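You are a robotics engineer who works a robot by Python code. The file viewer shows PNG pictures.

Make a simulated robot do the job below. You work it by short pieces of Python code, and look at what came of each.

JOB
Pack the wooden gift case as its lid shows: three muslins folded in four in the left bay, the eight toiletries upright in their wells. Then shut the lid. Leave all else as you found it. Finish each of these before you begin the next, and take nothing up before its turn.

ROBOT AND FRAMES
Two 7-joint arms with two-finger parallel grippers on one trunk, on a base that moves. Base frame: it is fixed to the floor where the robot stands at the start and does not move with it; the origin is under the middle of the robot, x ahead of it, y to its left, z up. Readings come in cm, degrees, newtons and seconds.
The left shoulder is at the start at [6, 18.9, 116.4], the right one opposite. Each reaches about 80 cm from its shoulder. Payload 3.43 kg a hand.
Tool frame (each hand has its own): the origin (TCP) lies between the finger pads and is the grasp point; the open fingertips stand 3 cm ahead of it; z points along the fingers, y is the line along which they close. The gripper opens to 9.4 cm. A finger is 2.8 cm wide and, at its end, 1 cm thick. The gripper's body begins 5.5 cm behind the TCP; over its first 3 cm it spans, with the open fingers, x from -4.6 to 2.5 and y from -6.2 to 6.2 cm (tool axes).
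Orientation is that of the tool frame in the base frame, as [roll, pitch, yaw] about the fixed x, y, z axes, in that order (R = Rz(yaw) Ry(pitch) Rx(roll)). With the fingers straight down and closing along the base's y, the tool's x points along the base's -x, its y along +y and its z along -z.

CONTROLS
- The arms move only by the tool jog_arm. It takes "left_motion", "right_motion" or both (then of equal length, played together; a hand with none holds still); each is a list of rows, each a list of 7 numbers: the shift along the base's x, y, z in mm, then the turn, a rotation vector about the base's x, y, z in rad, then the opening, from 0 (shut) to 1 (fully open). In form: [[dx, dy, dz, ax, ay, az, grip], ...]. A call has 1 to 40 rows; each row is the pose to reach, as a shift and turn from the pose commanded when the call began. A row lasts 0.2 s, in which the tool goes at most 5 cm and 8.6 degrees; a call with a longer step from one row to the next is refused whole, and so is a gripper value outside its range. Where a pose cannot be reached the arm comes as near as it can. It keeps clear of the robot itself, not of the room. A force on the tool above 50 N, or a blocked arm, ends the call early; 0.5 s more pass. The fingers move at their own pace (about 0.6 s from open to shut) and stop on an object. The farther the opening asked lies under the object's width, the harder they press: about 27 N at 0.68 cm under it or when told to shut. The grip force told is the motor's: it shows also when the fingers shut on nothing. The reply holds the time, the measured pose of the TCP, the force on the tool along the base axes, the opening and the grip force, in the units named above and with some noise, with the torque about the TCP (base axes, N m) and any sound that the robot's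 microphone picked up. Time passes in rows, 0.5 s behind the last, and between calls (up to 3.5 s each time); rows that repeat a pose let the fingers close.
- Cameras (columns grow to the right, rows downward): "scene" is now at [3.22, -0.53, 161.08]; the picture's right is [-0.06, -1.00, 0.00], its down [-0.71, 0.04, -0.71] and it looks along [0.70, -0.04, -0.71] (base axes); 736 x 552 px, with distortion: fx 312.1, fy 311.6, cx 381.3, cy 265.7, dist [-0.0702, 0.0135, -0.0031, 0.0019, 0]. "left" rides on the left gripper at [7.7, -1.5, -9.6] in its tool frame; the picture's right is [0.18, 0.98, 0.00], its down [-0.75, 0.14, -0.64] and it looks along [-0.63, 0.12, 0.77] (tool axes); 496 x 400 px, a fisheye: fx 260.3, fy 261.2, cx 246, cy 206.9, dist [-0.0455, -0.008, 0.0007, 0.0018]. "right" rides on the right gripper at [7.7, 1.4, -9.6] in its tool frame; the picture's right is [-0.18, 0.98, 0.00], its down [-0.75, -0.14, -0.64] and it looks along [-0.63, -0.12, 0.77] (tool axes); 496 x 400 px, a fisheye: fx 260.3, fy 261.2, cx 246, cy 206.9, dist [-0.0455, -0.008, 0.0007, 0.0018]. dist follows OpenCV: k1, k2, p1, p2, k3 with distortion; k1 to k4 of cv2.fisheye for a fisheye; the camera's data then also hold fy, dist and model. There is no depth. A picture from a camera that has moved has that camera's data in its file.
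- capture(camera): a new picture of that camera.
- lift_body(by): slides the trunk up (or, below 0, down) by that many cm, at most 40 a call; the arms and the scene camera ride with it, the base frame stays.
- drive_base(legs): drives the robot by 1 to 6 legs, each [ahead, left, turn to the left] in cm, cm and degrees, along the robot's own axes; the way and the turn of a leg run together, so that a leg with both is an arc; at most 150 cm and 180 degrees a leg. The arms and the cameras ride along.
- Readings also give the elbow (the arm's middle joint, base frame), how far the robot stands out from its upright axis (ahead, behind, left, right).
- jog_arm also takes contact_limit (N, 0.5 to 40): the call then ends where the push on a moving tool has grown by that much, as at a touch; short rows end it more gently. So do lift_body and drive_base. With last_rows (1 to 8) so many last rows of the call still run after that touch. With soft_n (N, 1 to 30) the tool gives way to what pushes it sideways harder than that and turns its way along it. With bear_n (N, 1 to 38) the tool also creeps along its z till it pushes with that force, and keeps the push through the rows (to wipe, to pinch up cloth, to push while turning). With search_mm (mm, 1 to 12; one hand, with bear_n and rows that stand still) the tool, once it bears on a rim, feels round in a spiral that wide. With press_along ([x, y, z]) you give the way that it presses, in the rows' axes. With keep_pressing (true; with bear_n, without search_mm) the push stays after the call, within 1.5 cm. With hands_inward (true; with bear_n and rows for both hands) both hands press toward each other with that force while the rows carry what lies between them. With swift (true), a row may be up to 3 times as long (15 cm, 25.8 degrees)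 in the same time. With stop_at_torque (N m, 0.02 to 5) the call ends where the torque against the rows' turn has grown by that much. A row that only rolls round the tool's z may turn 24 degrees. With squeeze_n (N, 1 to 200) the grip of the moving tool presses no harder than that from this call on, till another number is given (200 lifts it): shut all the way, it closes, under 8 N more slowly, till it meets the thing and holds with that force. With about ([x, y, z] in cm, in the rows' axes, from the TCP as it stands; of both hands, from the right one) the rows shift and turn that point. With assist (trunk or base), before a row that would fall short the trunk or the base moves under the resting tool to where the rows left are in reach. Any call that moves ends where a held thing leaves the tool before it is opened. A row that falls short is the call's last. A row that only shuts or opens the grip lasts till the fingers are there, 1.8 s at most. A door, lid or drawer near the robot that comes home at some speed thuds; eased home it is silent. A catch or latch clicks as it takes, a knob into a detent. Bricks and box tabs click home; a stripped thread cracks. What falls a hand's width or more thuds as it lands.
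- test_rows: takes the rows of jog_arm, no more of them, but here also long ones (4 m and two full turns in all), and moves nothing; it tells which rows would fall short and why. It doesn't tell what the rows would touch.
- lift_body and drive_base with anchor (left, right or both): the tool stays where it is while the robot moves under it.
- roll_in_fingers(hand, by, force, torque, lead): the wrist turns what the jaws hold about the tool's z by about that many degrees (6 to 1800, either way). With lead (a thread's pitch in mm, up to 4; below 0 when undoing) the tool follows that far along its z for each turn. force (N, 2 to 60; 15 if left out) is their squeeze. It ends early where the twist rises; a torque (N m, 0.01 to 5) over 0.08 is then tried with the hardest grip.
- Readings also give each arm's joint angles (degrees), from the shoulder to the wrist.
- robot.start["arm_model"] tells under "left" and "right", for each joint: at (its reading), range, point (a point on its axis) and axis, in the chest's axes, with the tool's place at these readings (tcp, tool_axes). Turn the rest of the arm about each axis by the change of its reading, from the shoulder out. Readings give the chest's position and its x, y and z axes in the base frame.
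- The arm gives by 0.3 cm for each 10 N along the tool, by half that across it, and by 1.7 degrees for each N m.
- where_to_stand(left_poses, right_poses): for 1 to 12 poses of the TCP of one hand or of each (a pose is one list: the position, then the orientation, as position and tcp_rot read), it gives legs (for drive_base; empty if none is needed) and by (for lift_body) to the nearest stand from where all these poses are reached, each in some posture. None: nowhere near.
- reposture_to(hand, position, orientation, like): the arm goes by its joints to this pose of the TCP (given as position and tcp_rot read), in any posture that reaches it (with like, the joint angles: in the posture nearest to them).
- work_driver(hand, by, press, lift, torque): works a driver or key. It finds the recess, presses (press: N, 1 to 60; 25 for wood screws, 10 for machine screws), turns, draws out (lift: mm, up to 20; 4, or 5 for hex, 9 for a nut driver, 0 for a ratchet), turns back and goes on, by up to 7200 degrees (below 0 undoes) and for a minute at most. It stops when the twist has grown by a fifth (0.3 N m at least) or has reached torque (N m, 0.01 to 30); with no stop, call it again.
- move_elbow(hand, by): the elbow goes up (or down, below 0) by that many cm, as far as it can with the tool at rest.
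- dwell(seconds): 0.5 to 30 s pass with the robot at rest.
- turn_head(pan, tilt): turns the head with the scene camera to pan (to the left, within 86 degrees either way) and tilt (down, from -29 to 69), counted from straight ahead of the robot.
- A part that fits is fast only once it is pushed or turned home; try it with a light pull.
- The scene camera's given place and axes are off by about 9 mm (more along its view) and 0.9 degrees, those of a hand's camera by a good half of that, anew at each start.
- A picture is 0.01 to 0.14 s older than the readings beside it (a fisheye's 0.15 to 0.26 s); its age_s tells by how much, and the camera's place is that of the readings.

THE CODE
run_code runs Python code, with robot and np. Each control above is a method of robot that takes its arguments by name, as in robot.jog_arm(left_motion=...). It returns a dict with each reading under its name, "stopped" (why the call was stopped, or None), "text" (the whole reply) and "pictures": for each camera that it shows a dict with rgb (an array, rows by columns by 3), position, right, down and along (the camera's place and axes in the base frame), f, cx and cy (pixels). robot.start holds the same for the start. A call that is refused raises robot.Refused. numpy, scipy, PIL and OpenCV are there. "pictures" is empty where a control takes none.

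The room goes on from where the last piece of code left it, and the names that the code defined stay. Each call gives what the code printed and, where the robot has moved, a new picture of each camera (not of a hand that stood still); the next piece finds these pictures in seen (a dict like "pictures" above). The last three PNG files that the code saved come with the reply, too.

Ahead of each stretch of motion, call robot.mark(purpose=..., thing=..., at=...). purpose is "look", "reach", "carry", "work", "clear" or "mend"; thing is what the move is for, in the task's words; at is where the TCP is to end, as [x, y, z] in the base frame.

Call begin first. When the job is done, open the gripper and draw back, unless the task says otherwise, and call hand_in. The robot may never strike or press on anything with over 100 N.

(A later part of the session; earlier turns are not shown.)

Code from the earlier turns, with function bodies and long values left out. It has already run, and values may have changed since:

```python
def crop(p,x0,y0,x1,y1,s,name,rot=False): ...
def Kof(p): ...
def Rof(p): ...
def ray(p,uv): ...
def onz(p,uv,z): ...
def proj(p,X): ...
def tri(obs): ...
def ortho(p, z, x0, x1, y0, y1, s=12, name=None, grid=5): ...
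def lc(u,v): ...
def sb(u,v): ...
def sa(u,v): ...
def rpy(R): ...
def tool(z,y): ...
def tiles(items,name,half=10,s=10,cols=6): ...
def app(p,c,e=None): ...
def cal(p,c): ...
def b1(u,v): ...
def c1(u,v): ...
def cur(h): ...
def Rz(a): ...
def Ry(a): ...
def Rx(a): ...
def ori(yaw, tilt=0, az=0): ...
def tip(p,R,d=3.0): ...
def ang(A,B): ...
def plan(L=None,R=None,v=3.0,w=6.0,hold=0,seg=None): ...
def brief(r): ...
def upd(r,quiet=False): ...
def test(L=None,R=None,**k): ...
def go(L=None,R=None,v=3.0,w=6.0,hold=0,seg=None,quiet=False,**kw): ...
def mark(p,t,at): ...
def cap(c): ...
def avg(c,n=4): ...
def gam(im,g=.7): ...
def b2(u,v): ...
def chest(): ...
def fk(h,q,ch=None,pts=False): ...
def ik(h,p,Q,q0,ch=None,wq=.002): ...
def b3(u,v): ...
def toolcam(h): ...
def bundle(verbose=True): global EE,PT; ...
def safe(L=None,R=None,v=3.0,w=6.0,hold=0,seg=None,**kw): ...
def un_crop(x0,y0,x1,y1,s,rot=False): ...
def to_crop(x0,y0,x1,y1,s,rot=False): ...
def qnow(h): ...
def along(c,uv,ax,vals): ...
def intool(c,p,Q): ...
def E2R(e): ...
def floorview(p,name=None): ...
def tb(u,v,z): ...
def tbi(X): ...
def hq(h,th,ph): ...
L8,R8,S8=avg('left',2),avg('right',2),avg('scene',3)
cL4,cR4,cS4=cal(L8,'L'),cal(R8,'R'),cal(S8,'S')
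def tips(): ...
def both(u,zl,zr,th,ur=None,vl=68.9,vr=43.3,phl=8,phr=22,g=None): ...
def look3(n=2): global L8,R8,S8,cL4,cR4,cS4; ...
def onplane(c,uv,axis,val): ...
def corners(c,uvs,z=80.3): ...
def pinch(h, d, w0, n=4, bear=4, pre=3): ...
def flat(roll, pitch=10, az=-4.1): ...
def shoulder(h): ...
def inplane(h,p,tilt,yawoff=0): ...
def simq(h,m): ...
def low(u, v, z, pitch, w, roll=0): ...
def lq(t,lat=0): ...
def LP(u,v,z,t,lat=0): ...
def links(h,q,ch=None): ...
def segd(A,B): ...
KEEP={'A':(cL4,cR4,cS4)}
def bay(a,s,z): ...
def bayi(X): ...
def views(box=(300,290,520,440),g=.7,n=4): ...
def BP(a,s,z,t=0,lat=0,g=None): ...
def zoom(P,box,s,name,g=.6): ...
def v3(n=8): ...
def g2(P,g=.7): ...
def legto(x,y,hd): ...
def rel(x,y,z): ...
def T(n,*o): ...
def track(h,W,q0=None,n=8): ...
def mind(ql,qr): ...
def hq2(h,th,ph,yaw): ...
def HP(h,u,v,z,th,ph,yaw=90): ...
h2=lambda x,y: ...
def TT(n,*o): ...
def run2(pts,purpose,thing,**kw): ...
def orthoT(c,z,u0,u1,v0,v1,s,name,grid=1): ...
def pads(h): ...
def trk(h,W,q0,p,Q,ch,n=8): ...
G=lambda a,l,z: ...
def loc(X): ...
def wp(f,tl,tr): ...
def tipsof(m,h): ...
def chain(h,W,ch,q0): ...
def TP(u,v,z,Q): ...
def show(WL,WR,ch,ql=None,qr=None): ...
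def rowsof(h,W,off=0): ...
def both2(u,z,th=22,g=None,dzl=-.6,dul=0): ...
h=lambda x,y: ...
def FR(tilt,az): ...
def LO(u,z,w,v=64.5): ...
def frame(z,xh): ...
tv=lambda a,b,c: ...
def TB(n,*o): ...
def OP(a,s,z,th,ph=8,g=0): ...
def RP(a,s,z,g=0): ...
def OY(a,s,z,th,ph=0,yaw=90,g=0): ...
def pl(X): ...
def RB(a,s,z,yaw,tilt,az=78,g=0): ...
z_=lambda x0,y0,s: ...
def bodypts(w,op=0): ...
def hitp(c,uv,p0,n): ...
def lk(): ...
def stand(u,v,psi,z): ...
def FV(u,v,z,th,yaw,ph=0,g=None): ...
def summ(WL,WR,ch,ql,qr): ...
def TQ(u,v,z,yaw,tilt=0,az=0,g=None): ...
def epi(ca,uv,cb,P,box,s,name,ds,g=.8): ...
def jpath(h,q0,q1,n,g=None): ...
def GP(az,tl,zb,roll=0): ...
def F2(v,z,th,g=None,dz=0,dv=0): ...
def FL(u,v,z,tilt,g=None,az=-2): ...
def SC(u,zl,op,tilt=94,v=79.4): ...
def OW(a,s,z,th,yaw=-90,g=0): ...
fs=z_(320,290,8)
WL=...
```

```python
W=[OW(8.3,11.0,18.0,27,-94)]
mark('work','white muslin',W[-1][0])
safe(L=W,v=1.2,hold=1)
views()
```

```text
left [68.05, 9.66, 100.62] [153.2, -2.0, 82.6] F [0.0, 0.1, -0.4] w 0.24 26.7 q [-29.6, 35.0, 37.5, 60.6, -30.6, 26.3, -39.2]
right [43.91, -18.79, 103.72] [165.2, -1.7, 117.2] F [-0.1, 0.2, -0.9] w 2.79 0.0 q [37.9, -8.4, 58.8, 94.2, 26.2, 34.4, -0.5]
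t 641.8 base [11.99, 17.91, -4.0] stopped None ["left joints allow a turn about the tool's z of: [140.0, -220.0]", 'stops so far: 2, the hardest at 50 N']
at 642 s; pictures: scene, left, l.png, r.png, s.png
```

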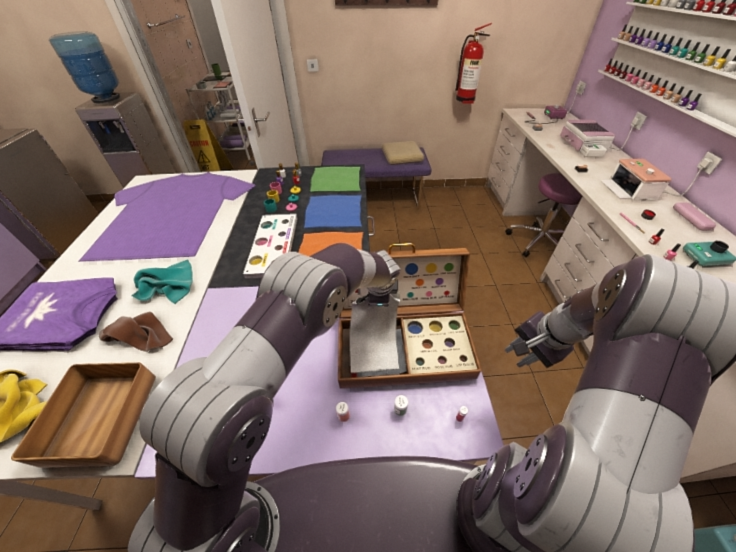

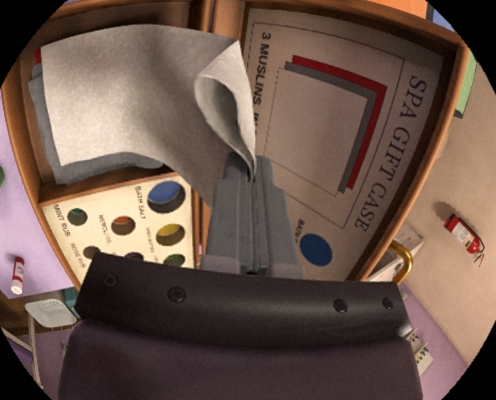

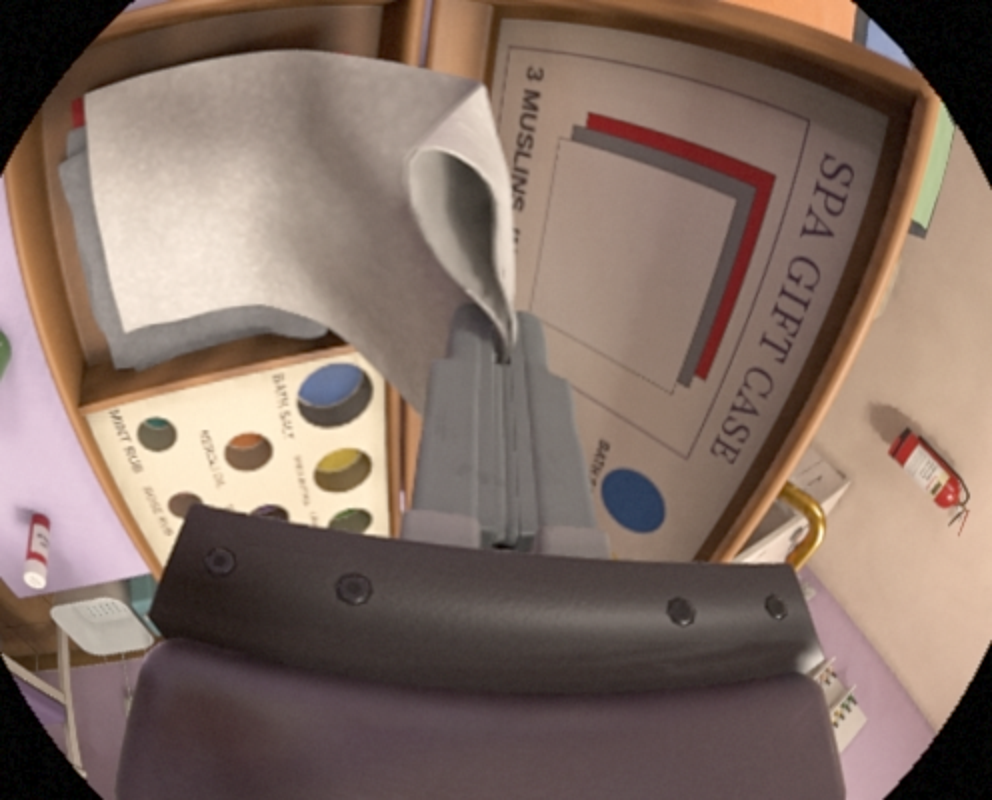

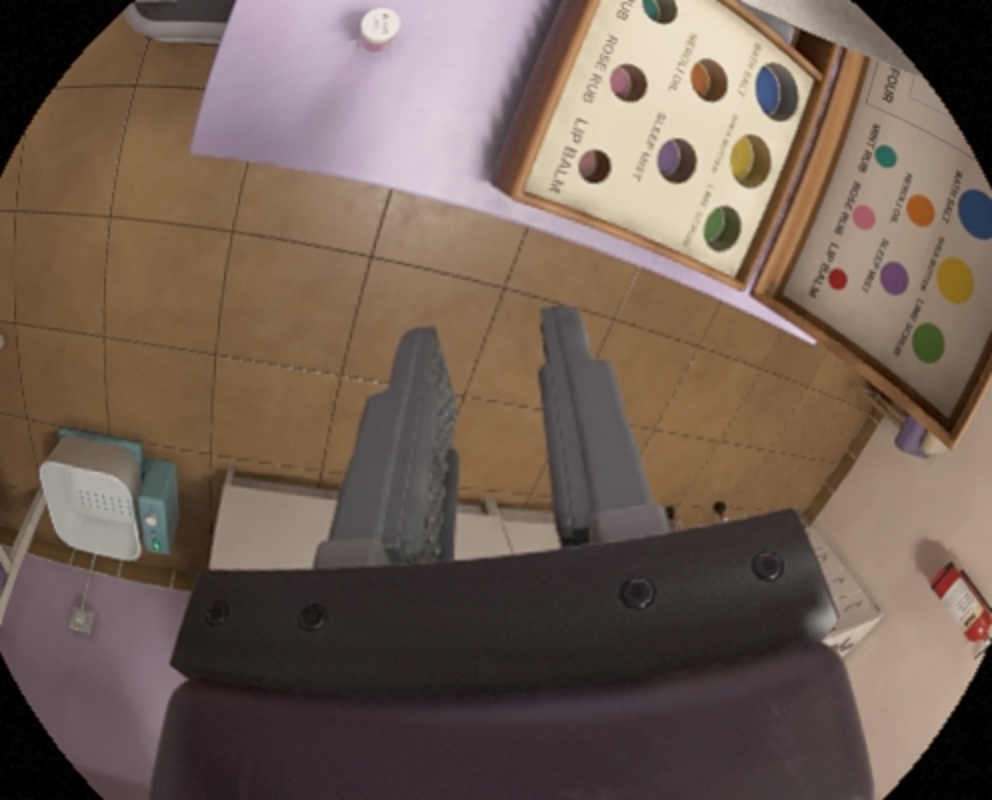

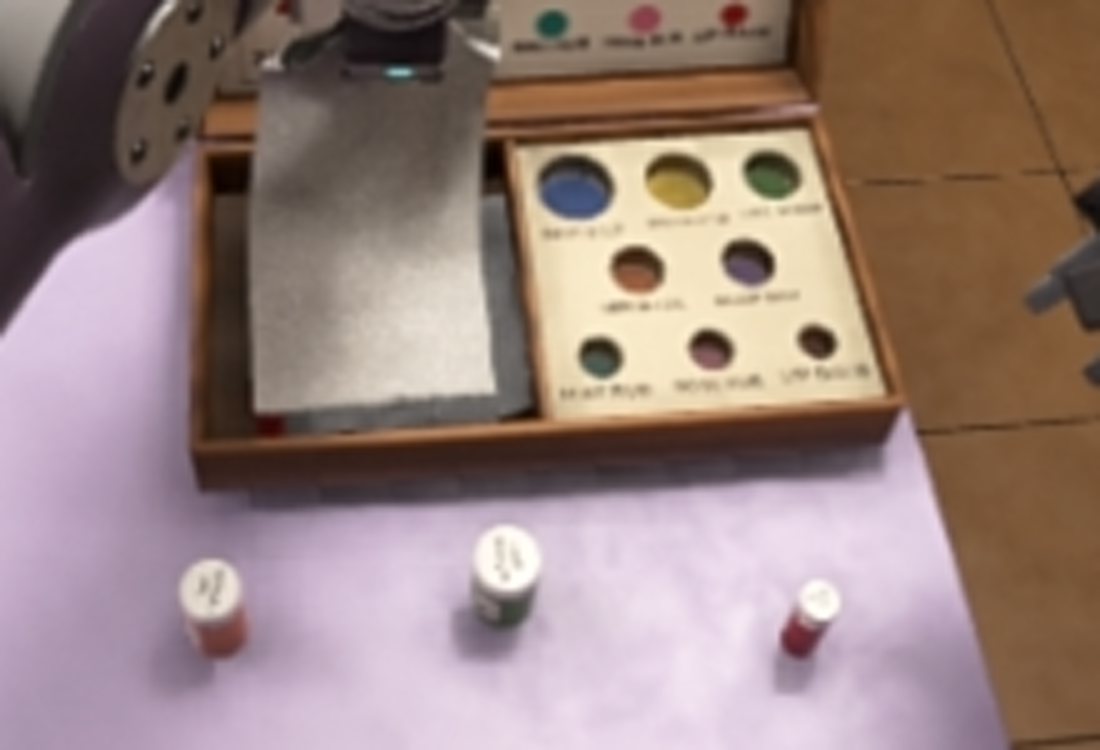

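```python
zs=z_(300,290,5)
for l,s in [((84,96),(254,413)),((125,331),(497,393))]:
    try:
        X=tri([cL4,cS4],[h(*l),zs(*s)]);print(X)
    except Exception as e: print(e)
    for z in (82.5,83,83.5,84): print(z,bayi(onz(cL4,h(*l),z)[0] if np.ndim(onz(cL4,h(*l),z))>1 else onz(cL4,h(*l),z)),bayi(np.ravel(onz(cS4,zs(*s),z))))
```

```text
tri() takes 1 positional argument but 2 were given
82.5 [-6.1  3.   2.5] [-6.9  2.4  2.5]
83 [-5.9  3.   3. ] [-7.1  2.5  3. ]
83.5 [-5.8  3.   3.5] [-7.3  2.5  3.5]
84 [-5.6  3.   4. ] [-7.6  2.5  4. ]
tri() takes 1 positional argument but 2 were given
82.5 [-5.6 16.3  2.5] [-6.6 16.1  2.5]
83 [-5.4 16.1  3. ] [-6.8 16.1  3. ]
83.5 [-5.3 15.8  3.5] [-7.  16.   3.5]
84 [-5.1 15.6  4. ] [-7.3 16.   4. ]
at 642 s; pictures: none, as the robot has not moved
```

```python
W=[OW(8.2,10.7,14.5,27,-93),OW(6.5,10.4,12,27,-92),OW(2,10.2,9.7,28,-92),OW(-1.3,10.1,8.0,30,-92)]
mark('work','white muslin',W[-1][0])
safe(L=W,v=1.5,hold=1)
views()
```

```text
left [58.32, 11.27, 90.67] [150.0, -0.9, 84.1] F [0.3, 0.1, -0.2] w 0.24 27.0 q [-36.2, 19.0, 81.2, 46.8, -66.2, 18.6, 5.2]
right [43.9, -18.79, 103.72] [165.2, -1.8, 117.2] F [0.0, 0.3, -0.9] w 2.79 0.0 q [37.9, -8.3, 58.7, 94.1, 26.2, 34.4, -0.4]
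t 645.0 base [11.99, 17.91, -4.0] stopped None ["left joints allow a turn about the tool's z of: [240.0, -180.0]", 'stops so far: 2, the hardest at 50 N']
at 645 s; pictures: scene, left, l.png, r.png, s.png
```

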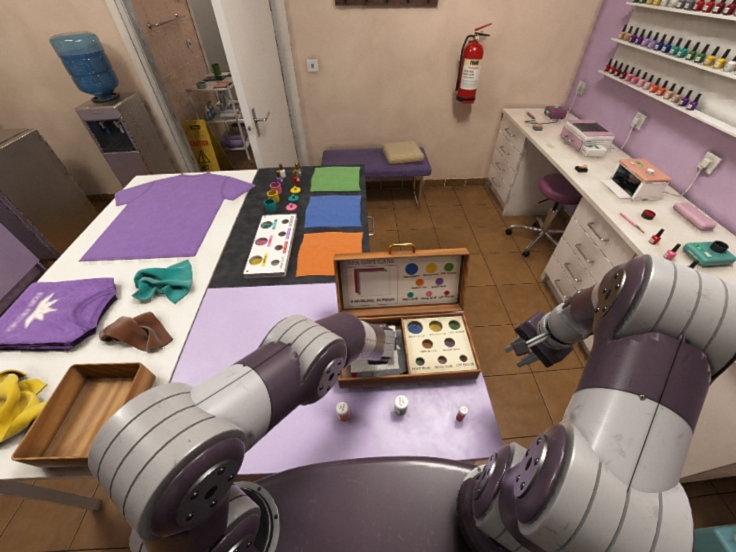

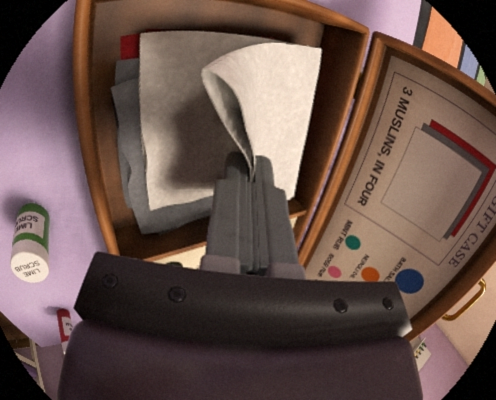

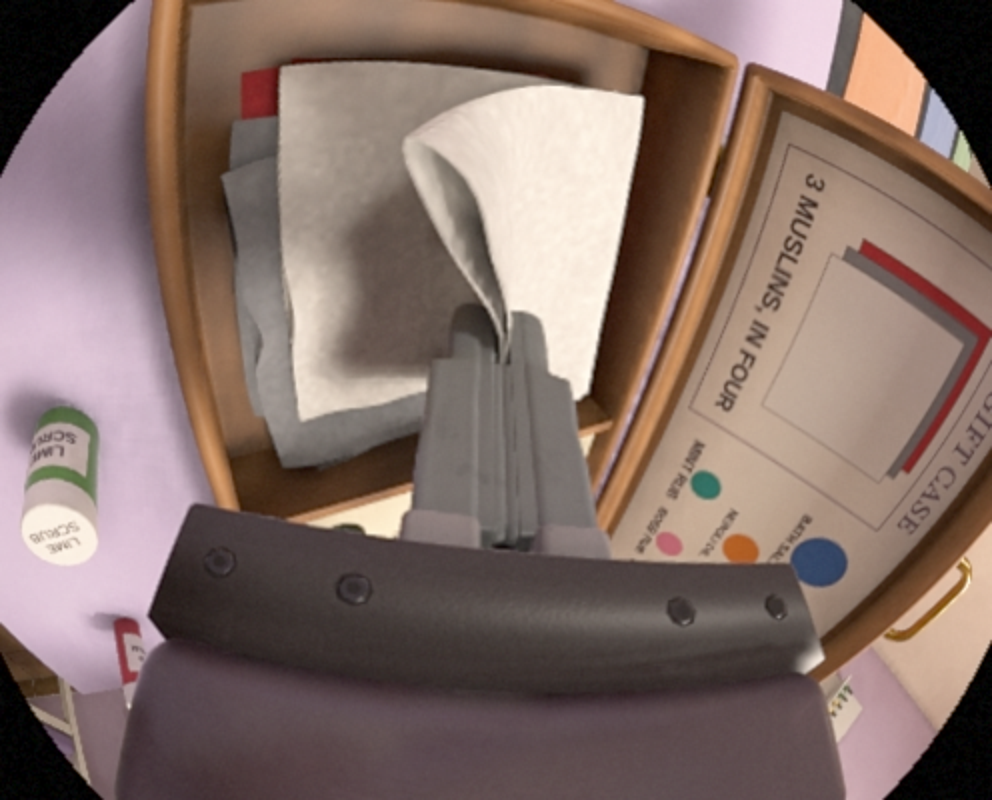

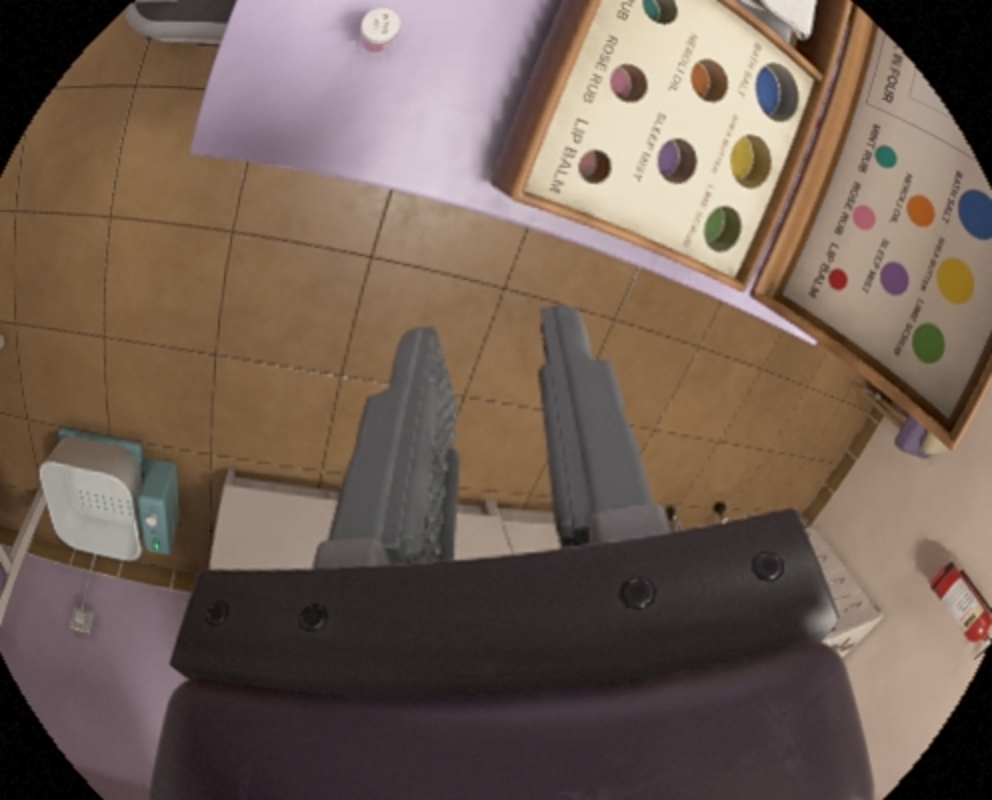

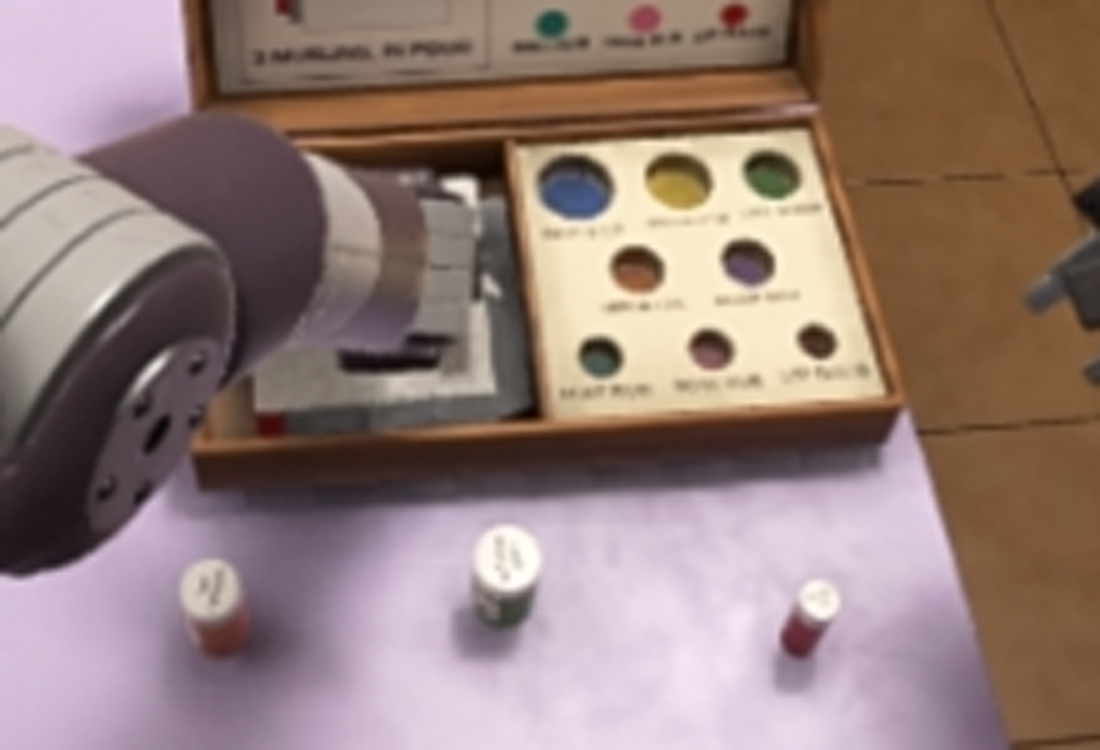

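```python
for nm,l in [('hemL',(280,66)),('hemR',(301,421)),('foldL',(643,97)),('foldR',(590,398)),('heldL',(403,148)),('backwall',(660,330)),('frontwall',(185,200))]:
    print(nm,[bayi(np.ravel(onz(cL4,h(*l),z))) for z in (83,84,85,85.4,87,89)])
print(bayi(cL4['position']))
```

```text
hemL [array([-6.5,  2.8,  3. ]), array([-6.6,  2.8,  4. ]), array([-6.8,  2.8,  5. ]), array([-6.8,  2.8,  5.4]), array([-7. ,  2.7,  7. ]), array([-7.3,  2.7,  9. ])]
hemR [array([-6. , 15.9,  3. ]), array([-6.2, 15. ,  4. ]), array([-6.4, 14.1,  5. ]), array([-6.4, 13.8,  5.4]), array([-6.7, 12.4,  7. ]), array([-7. , 10.6,  9. ])]
foldL [array([7.4, 2.7, 3. ]), array([6.4, 2.7, 4. ]), array([5.3, 2.7, 5. ]), array([4.9, 2.7, 5.4]), array([3.2, 2.6, 7. ]), array([1.2, 2.6, 9. ])]
foldR [array([ 9.5, 18.9,  3. ]), array([ 8.3, 17.8,  4. ]), array([ 7.1, 16.8,  5. ]), array([ 6.7, 16.3,  5.4]), array([ 4.8, 14.6,  7. ]), array([ 2.4, 12.5,  9. ])]
heldL [array([-2.4,  5.7,  3. ]), array([-2.8,  5.5,  4. ]), array([-3.2,  5.3,  5. ]), array([-3.4,  5.2,  5.4]), array([-4. ,  4.8,  7. ]), array([-4.8,  4.4,  9. ])]
backwall [array([13.5, 15.1,  3. ]), array([12.1, 14.2,  4. ]), array([10.6, 13.4,  5. ]), array([10.1, 13.1,  5.4]), array([ 7.8, 11.8,  7. ]), array([ 4.9, 10.1,  9. ])]
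frontwall [array([-9.3,  6.6,  3. ]), array([-9.2,  6.3,  4. ]), array([-9.2,  6. ,  5. ]), array([-9.2,  5.9,  5.4]), array([-9.1,  5.5,  7. ]), array([-9.,  5.,  9.])]
[-8.6  2.4 18.3]
at 645 s; pictures: none, as the robot has not moved
```

```python
look3(6)
zoom(R8,(350,0,430,50),12,'r.png',.8);zoom(S8,(370,315,420,380),14,'s.png',.8)
```

```text
at 645 s; pictures: r.png, s.png
```

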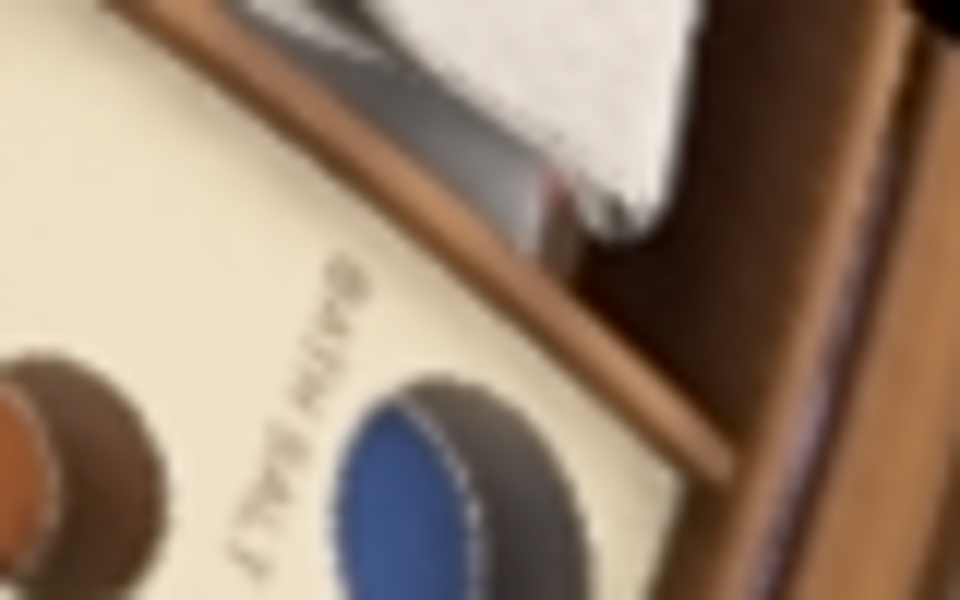

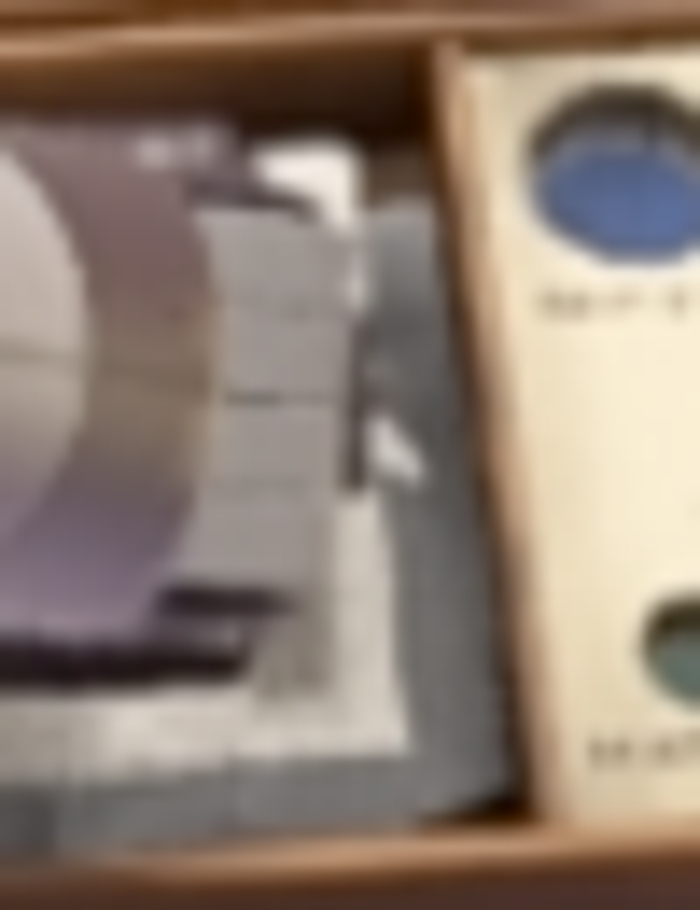

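```python
zs=z_(370,315,14);zr=z_(350,0,12)
for z in (87,88,89,90): print(z,bayi(np.ravel(onz(cS4,zs(422,480),z))))
print('hemR',bayi(np.ravel(onz(cS4,zs(408,750),83.3))))
X,e=tri([(cS4,zs(358,145)),(cR4,zr(655,225))]);print(bayi(X),e)
p,Q=cur('left');print(bayi(p),bayi(p+3*Q[:,2]))
```

```text
87 [-3.  16.5  7. ]
88 [-3.5 16.4  8. ]
89 [-4.1 16.3  9. ]
90 [-4.6 16.2 10. ]
hemR [-6.9 15.9  3.3]
[ 6.1 16.2  5.3] [array([-0. ,  0.1]), array([0.2, 0.2])]
[-2.8 10.1 10.7] [-1.3 10.1  8.1]
at 645 s; pictures: none, as the robot has not moved
```

```python
W=[OW(-3.6,9.8,6.3,33,-91)]
mark('work','white muslin',W[-1][0])
safe(L=W,v=1.0,hold=1)
views()
```

```text
left [55.94, 11.8, 88.76] [147.0, -0.6, 85.1] F [0.2, -0.1, -0.3] w 0.24 26.6 q [-38.9, 15.5, 91.8, 42.5, -81.2, 20.2, 23.5]
right [43.89, -18.79, 103.72] [165.2, -1.8, 117.2] F [0.2, 0.1, -1.1] w 2.79 0.0 q [37.9, -8.4, 58.6, 94.2, 26.1, 34.6, -0.3]
t 646.5 base [11.99, 17.91, -4.0] stopped None ["left joints allow a turn about the tool's z of: [250.0, -150.0]", 'stops so far: 2, the hardest at 50 N']
at 647 s; pictures: scene, left, l.png, r.png, s.png
```

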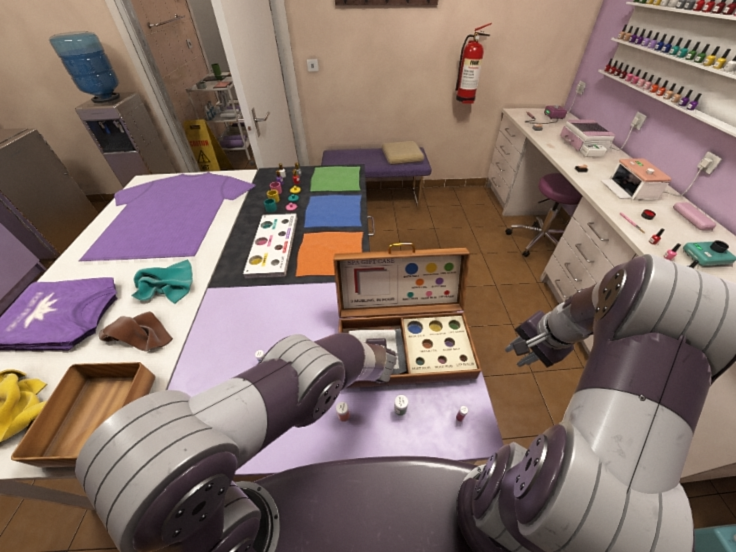

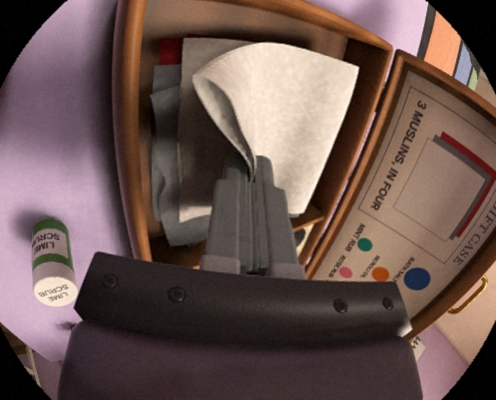

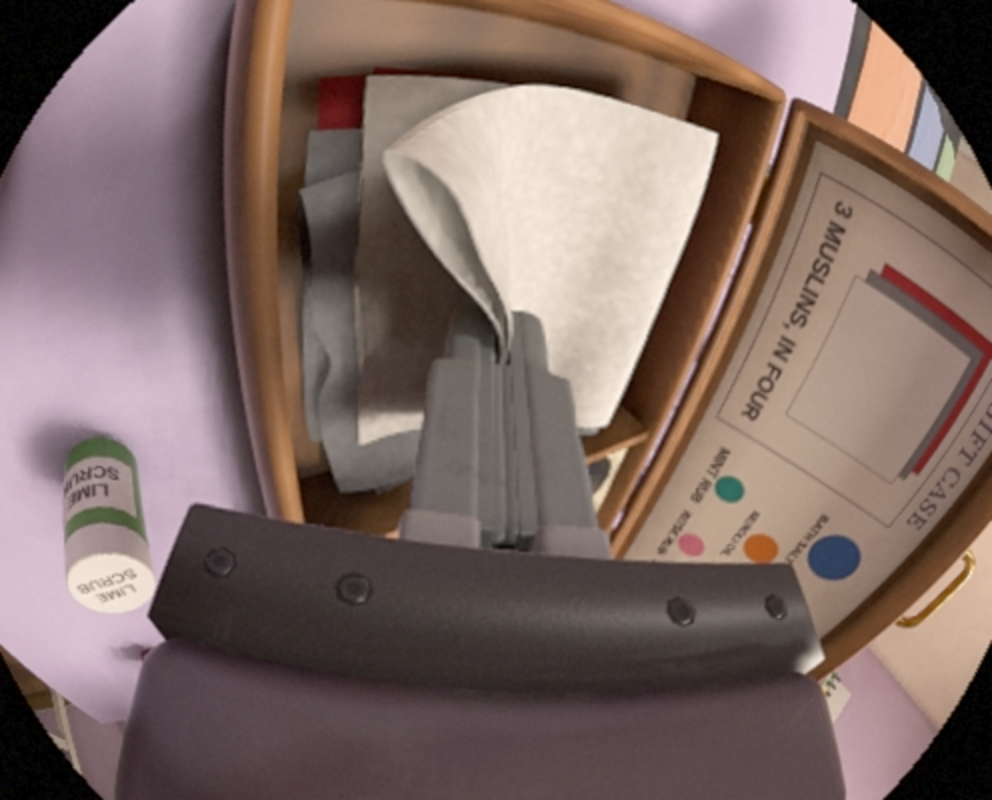

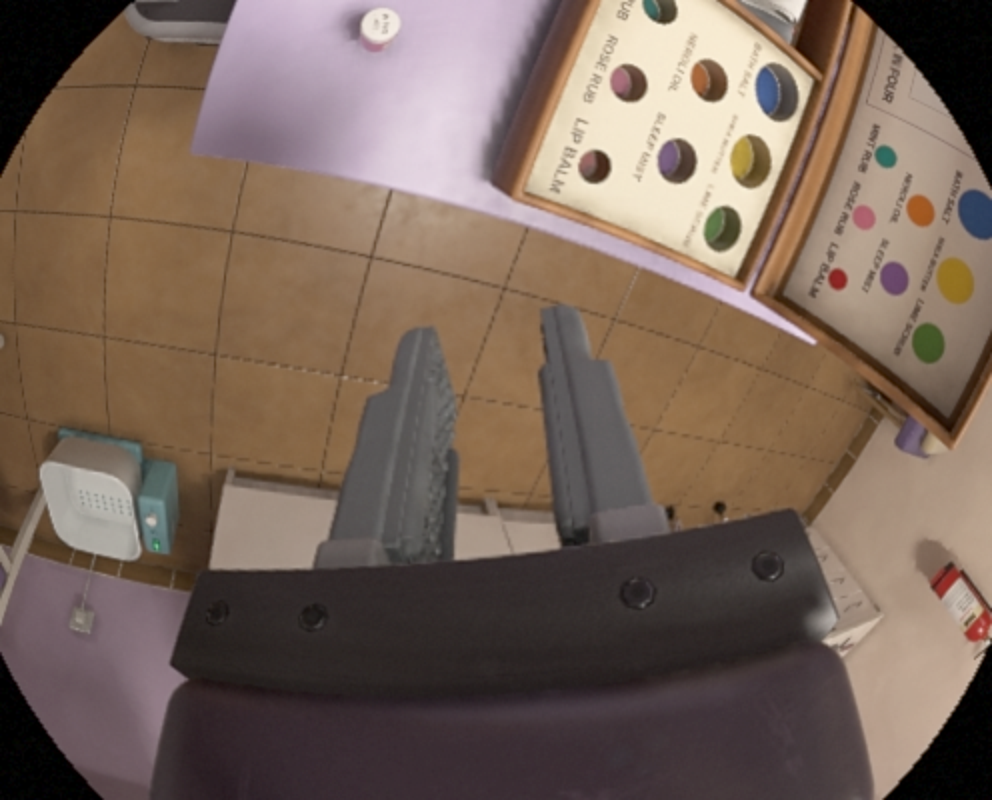

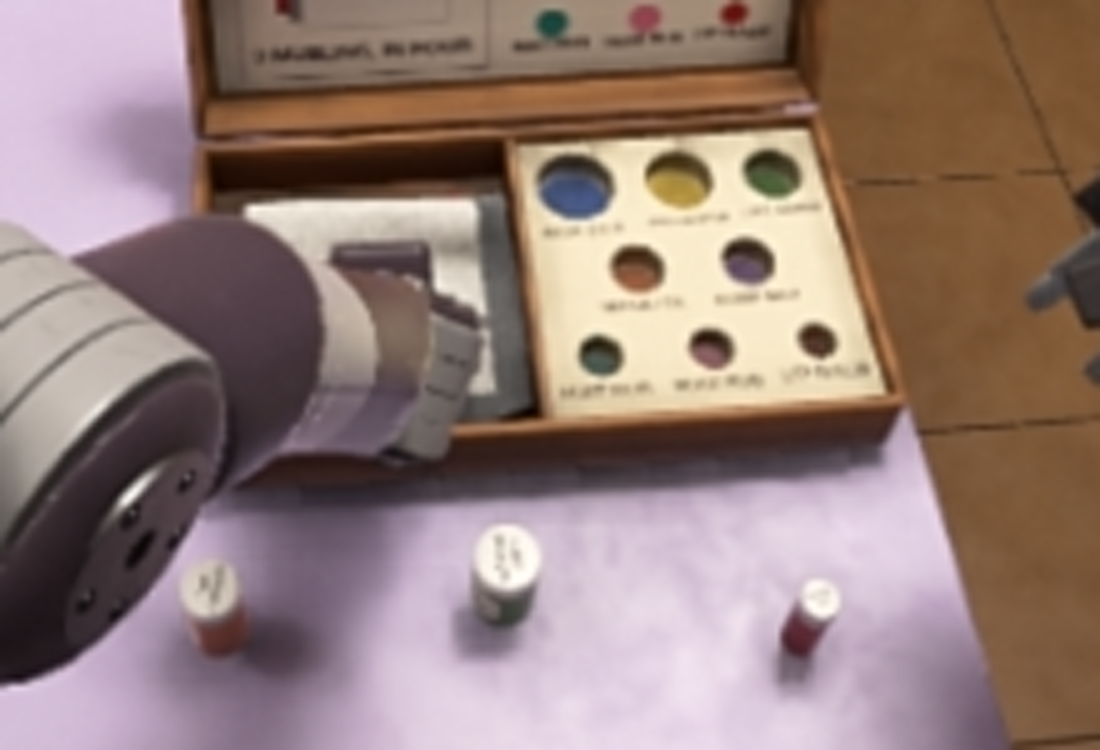

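```python
for nm,l in [('hemL',(366,77)),('hemR',(359,445)),('foldL',(717,133)),('foldR',(610,425)),('heldL',(384,157))]:
    print(nm,[bayi(np.ravel(onz(cL4,h(*l),z))) for z in (83,84,84.5,85,87,88)])
zs=z_(300,290,5)
for l,s in [((717,133),(246,205)),((610,425),(479,199))]:
    X,e=tri([(cL4,h(*l)),(cS4,zs(*s))]);print(bayi(X),e)
print(bayi(np.ravel(onz(cS4,zs(497,391),83.2))))
```

```text
hemL [array([-6.7,  2.9,  3. ]), array([-7.1,  2.8,  4. ]), array([-7.3,  2.8,  4.5]), array([-7.4,  2.7,  5. ]), array([-8.2,  2.6,  7. ]), array([-8.5,  2.6,  8. ])]
hemR [array([-6.3, 15.7,  3. ]), array([-6.7, 14.7,  4. ]), array([-6.9, 14.2,  4.5]), array([-7.1, 13.6,  5. ]), array([-7.9, 11.6,  7. ]), array([-8.3, 10.5,  8. ])]
foldL [array([9.2, 2.7, 3. ]), array([7.6, 2.7, 4. ]), array([6.8, 2.7, 4.5]), array([6. , 2.6, 5. ]), array([2.9, 2.5, 7. ]), array([1.3, 2.5, 8. ])]
foldR [array([ 8.7, 19.8,  3. ]), array([ 7.2, 18.4,  4. ]), array([ 6.4, 17.8,  4.5]), array([ 5.6, 17.1,  5. ]), array([ 2.5, 14.4,  7. ]), array([ 1., 13.,  8.])]
heldL [array([-5.9,  5.2,  3. ]), array([-6.3,  4.9,  4. ]), array([-6.6,  4.8,  4.5]), array([-6.8,  4.7,  5. ]), array([-7.6,  4.2,  7. ]), array([-8.1,  4. ,  8. ])]
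[4.5 2.4 6. ] [array([ 1. , -1.8]), array([0.5, 0.1])]
[ 4.3 16.   5.8] [array([-1. ,  0.3]), array([-0.2, -0.3])]
[-6.8 16.   3.2]
at 647 s; pictures: none, as the robot has not moved
```

```python
W=[OW(-3.9,9.8,6.2,34,-91,.22),OW(-6.2,9.8,8.2,34,-91,.25),OW(-7.5,9.8,12,30,-91,.25),OW(-6,9.5,19,22,-91,.3)]
mark('clear','white muslin',W[-1][0])
safe(L=W,seg=[3,3,2,3])
views()
```

```text
left [54.1, 12.27, 101.79] [157.9, -0.2, 84.9] F [0.1, 0.0, -0.4] w 2.7 0.0 q [-36.9, 14.9, 40.8, 93.5, -46.3, 18.0, -11.5]
right [43.9, -18.79, 103.72] [165.2, -1.7, 117.2] F [-0.2, 0.4, -0.9] w 2.79 0.1 q [37.9, -8.9, 60.7, 92.7, 26.2, 34.4, -0.4]
t 649.4 base [11.99, 17.91, -4.0] stopped None ["left joints allow a turn about the tool's z of: [180.0, -210.0]", 'stops so far: 2, the hardest at 50 N']
at 649 s; pictures: scene, left, l.png, r.png, s.png
```

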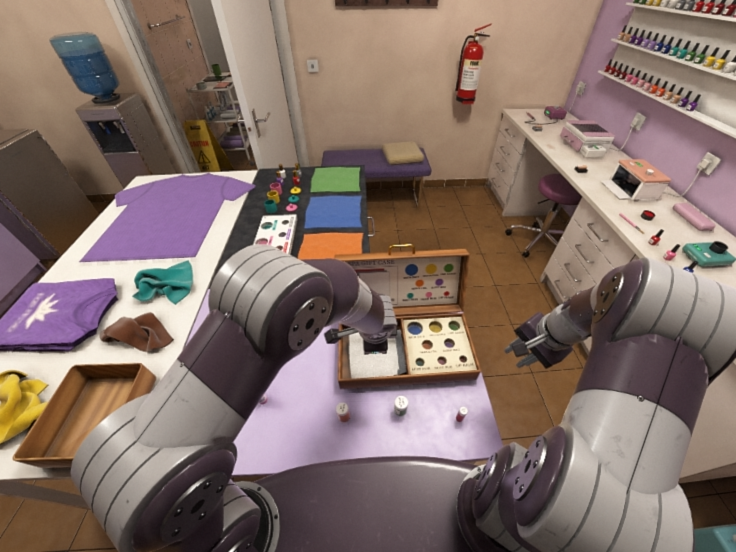

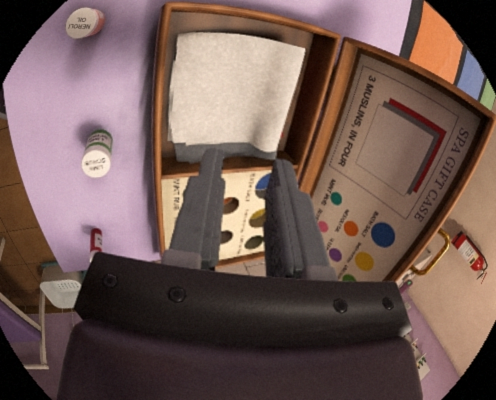

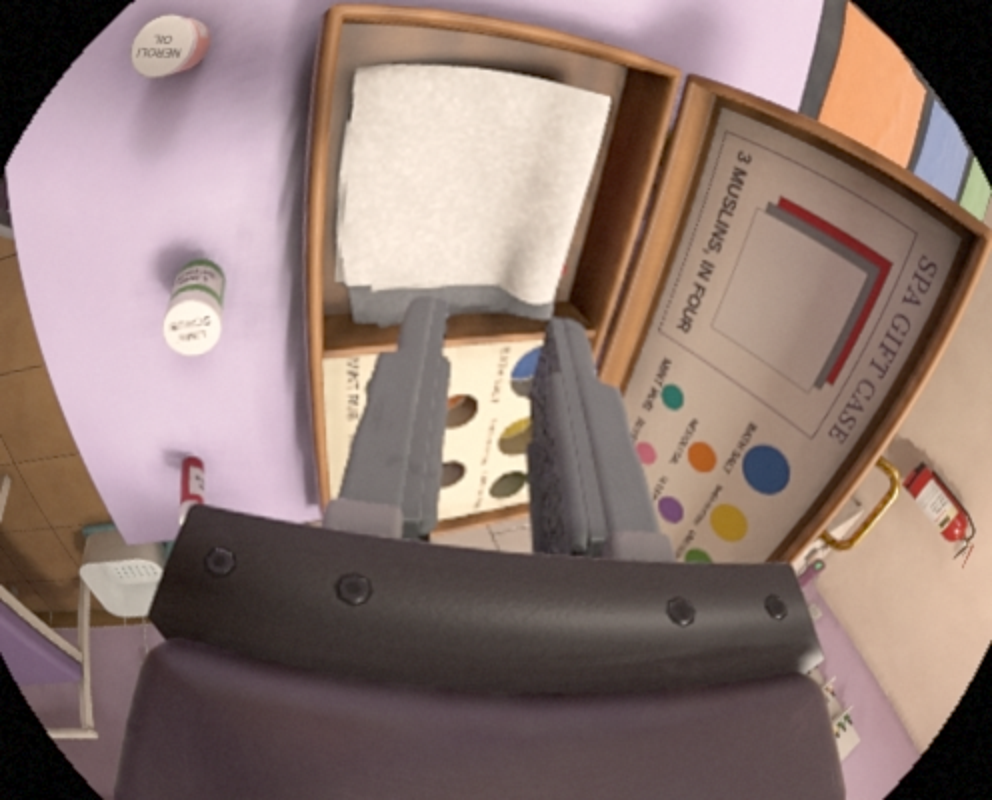

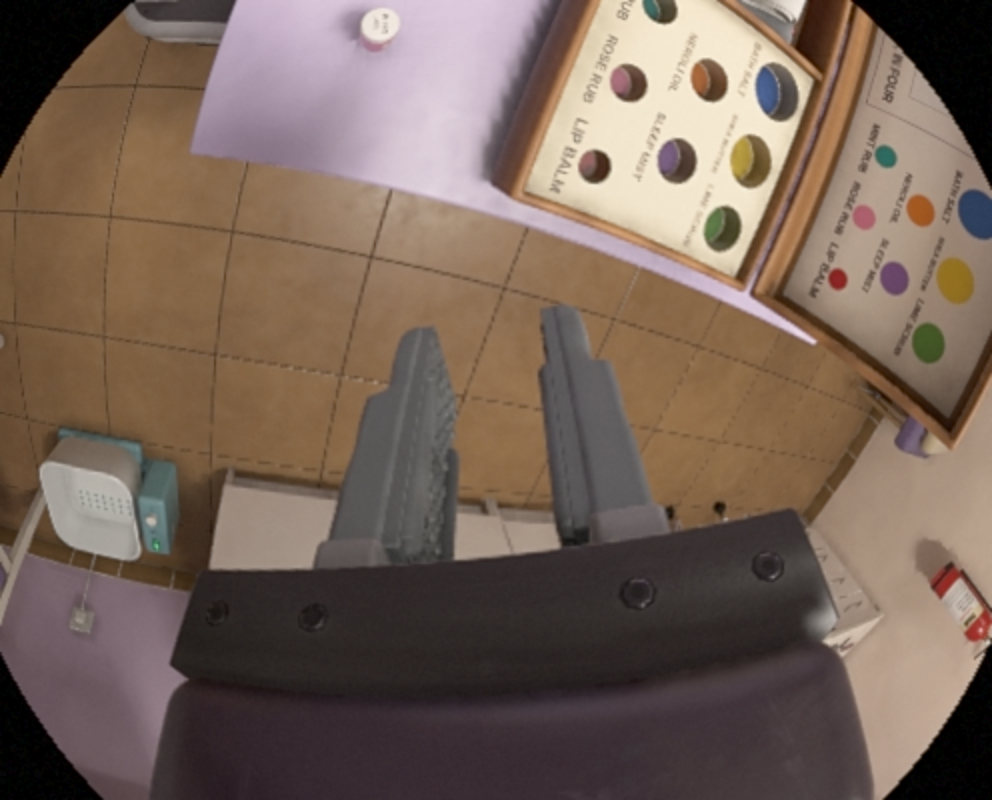

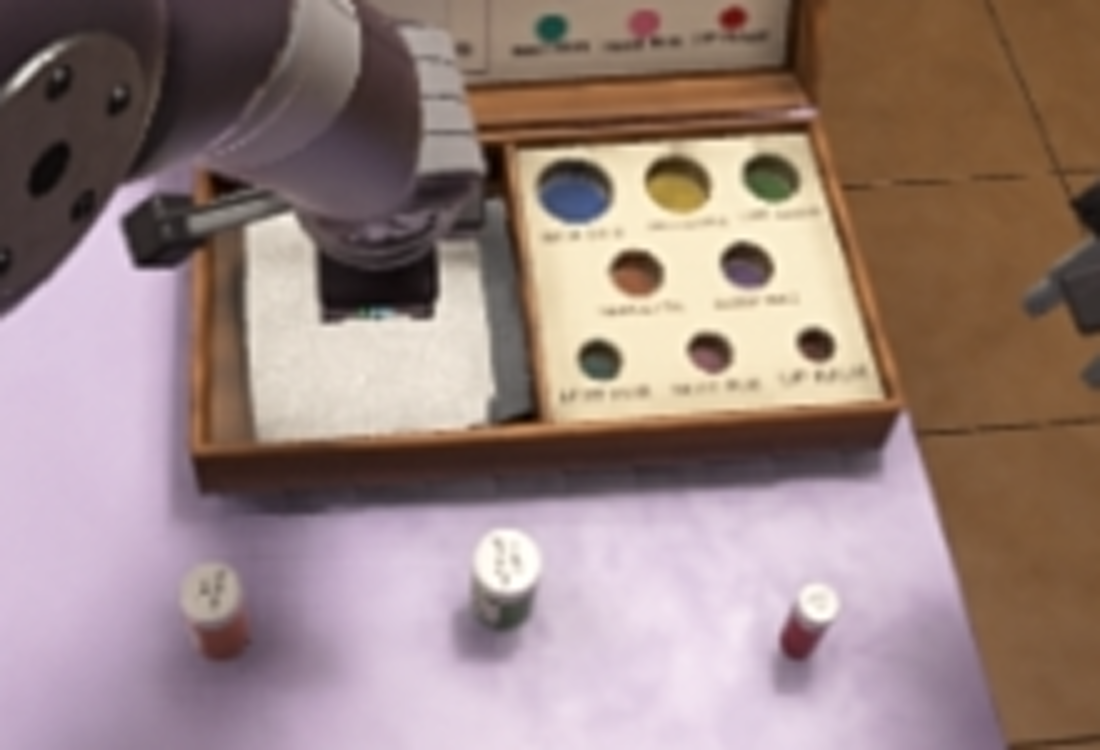

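```python
look3(8)
KEEP['W1']=(dict(cL4),dict(cR4),dict(cS4))
zoom(L8,(150,15,330,180),6,'l.png',1.2)
for nm,l in [('topL',(356,68)),('topR',(345,283)),('foldL',(610,97)),('foldR',(552,303))]:
    print(nm,[bayi(np.ravel(onz(cL4,h(*l),z))) for z in (83,84,85,86)])
zoom(S8,(335,320,415,385),12,'s.png',1.)
zoom(R8,(350,0,430,50),12,'r.png',.9)
```

```text
topL [array([-8. ,  2.9,  3. ]), array([-8.1,  2.9,  4. ]), array([-8.3,  2.8,  5. ]), array([-8.4,  2.8,  6. ])]
topR [array([-7.7, 15.5,  3. ]), array([-7.8, 15. ,  4. ]), array([-8. , 14.5,  5. ]), array([-8.1, 14. ,  6. ])]
foldL [array([7.1, 2.7, 3. ]), array([6.4, 2.6, 4. ]), array([5.7, 2.6, 5. ]), array([5. , 2.6, 6. ])]
foldR [array([ 6.6, 17.6,  3. ]), array([ 6., 17.,  4.]), array([ 5.3, 16.5,  5. ]), array([ 4.6, 15.9,  6. ])]
at 649 s; pictures: l.png, s.png, r.png
```

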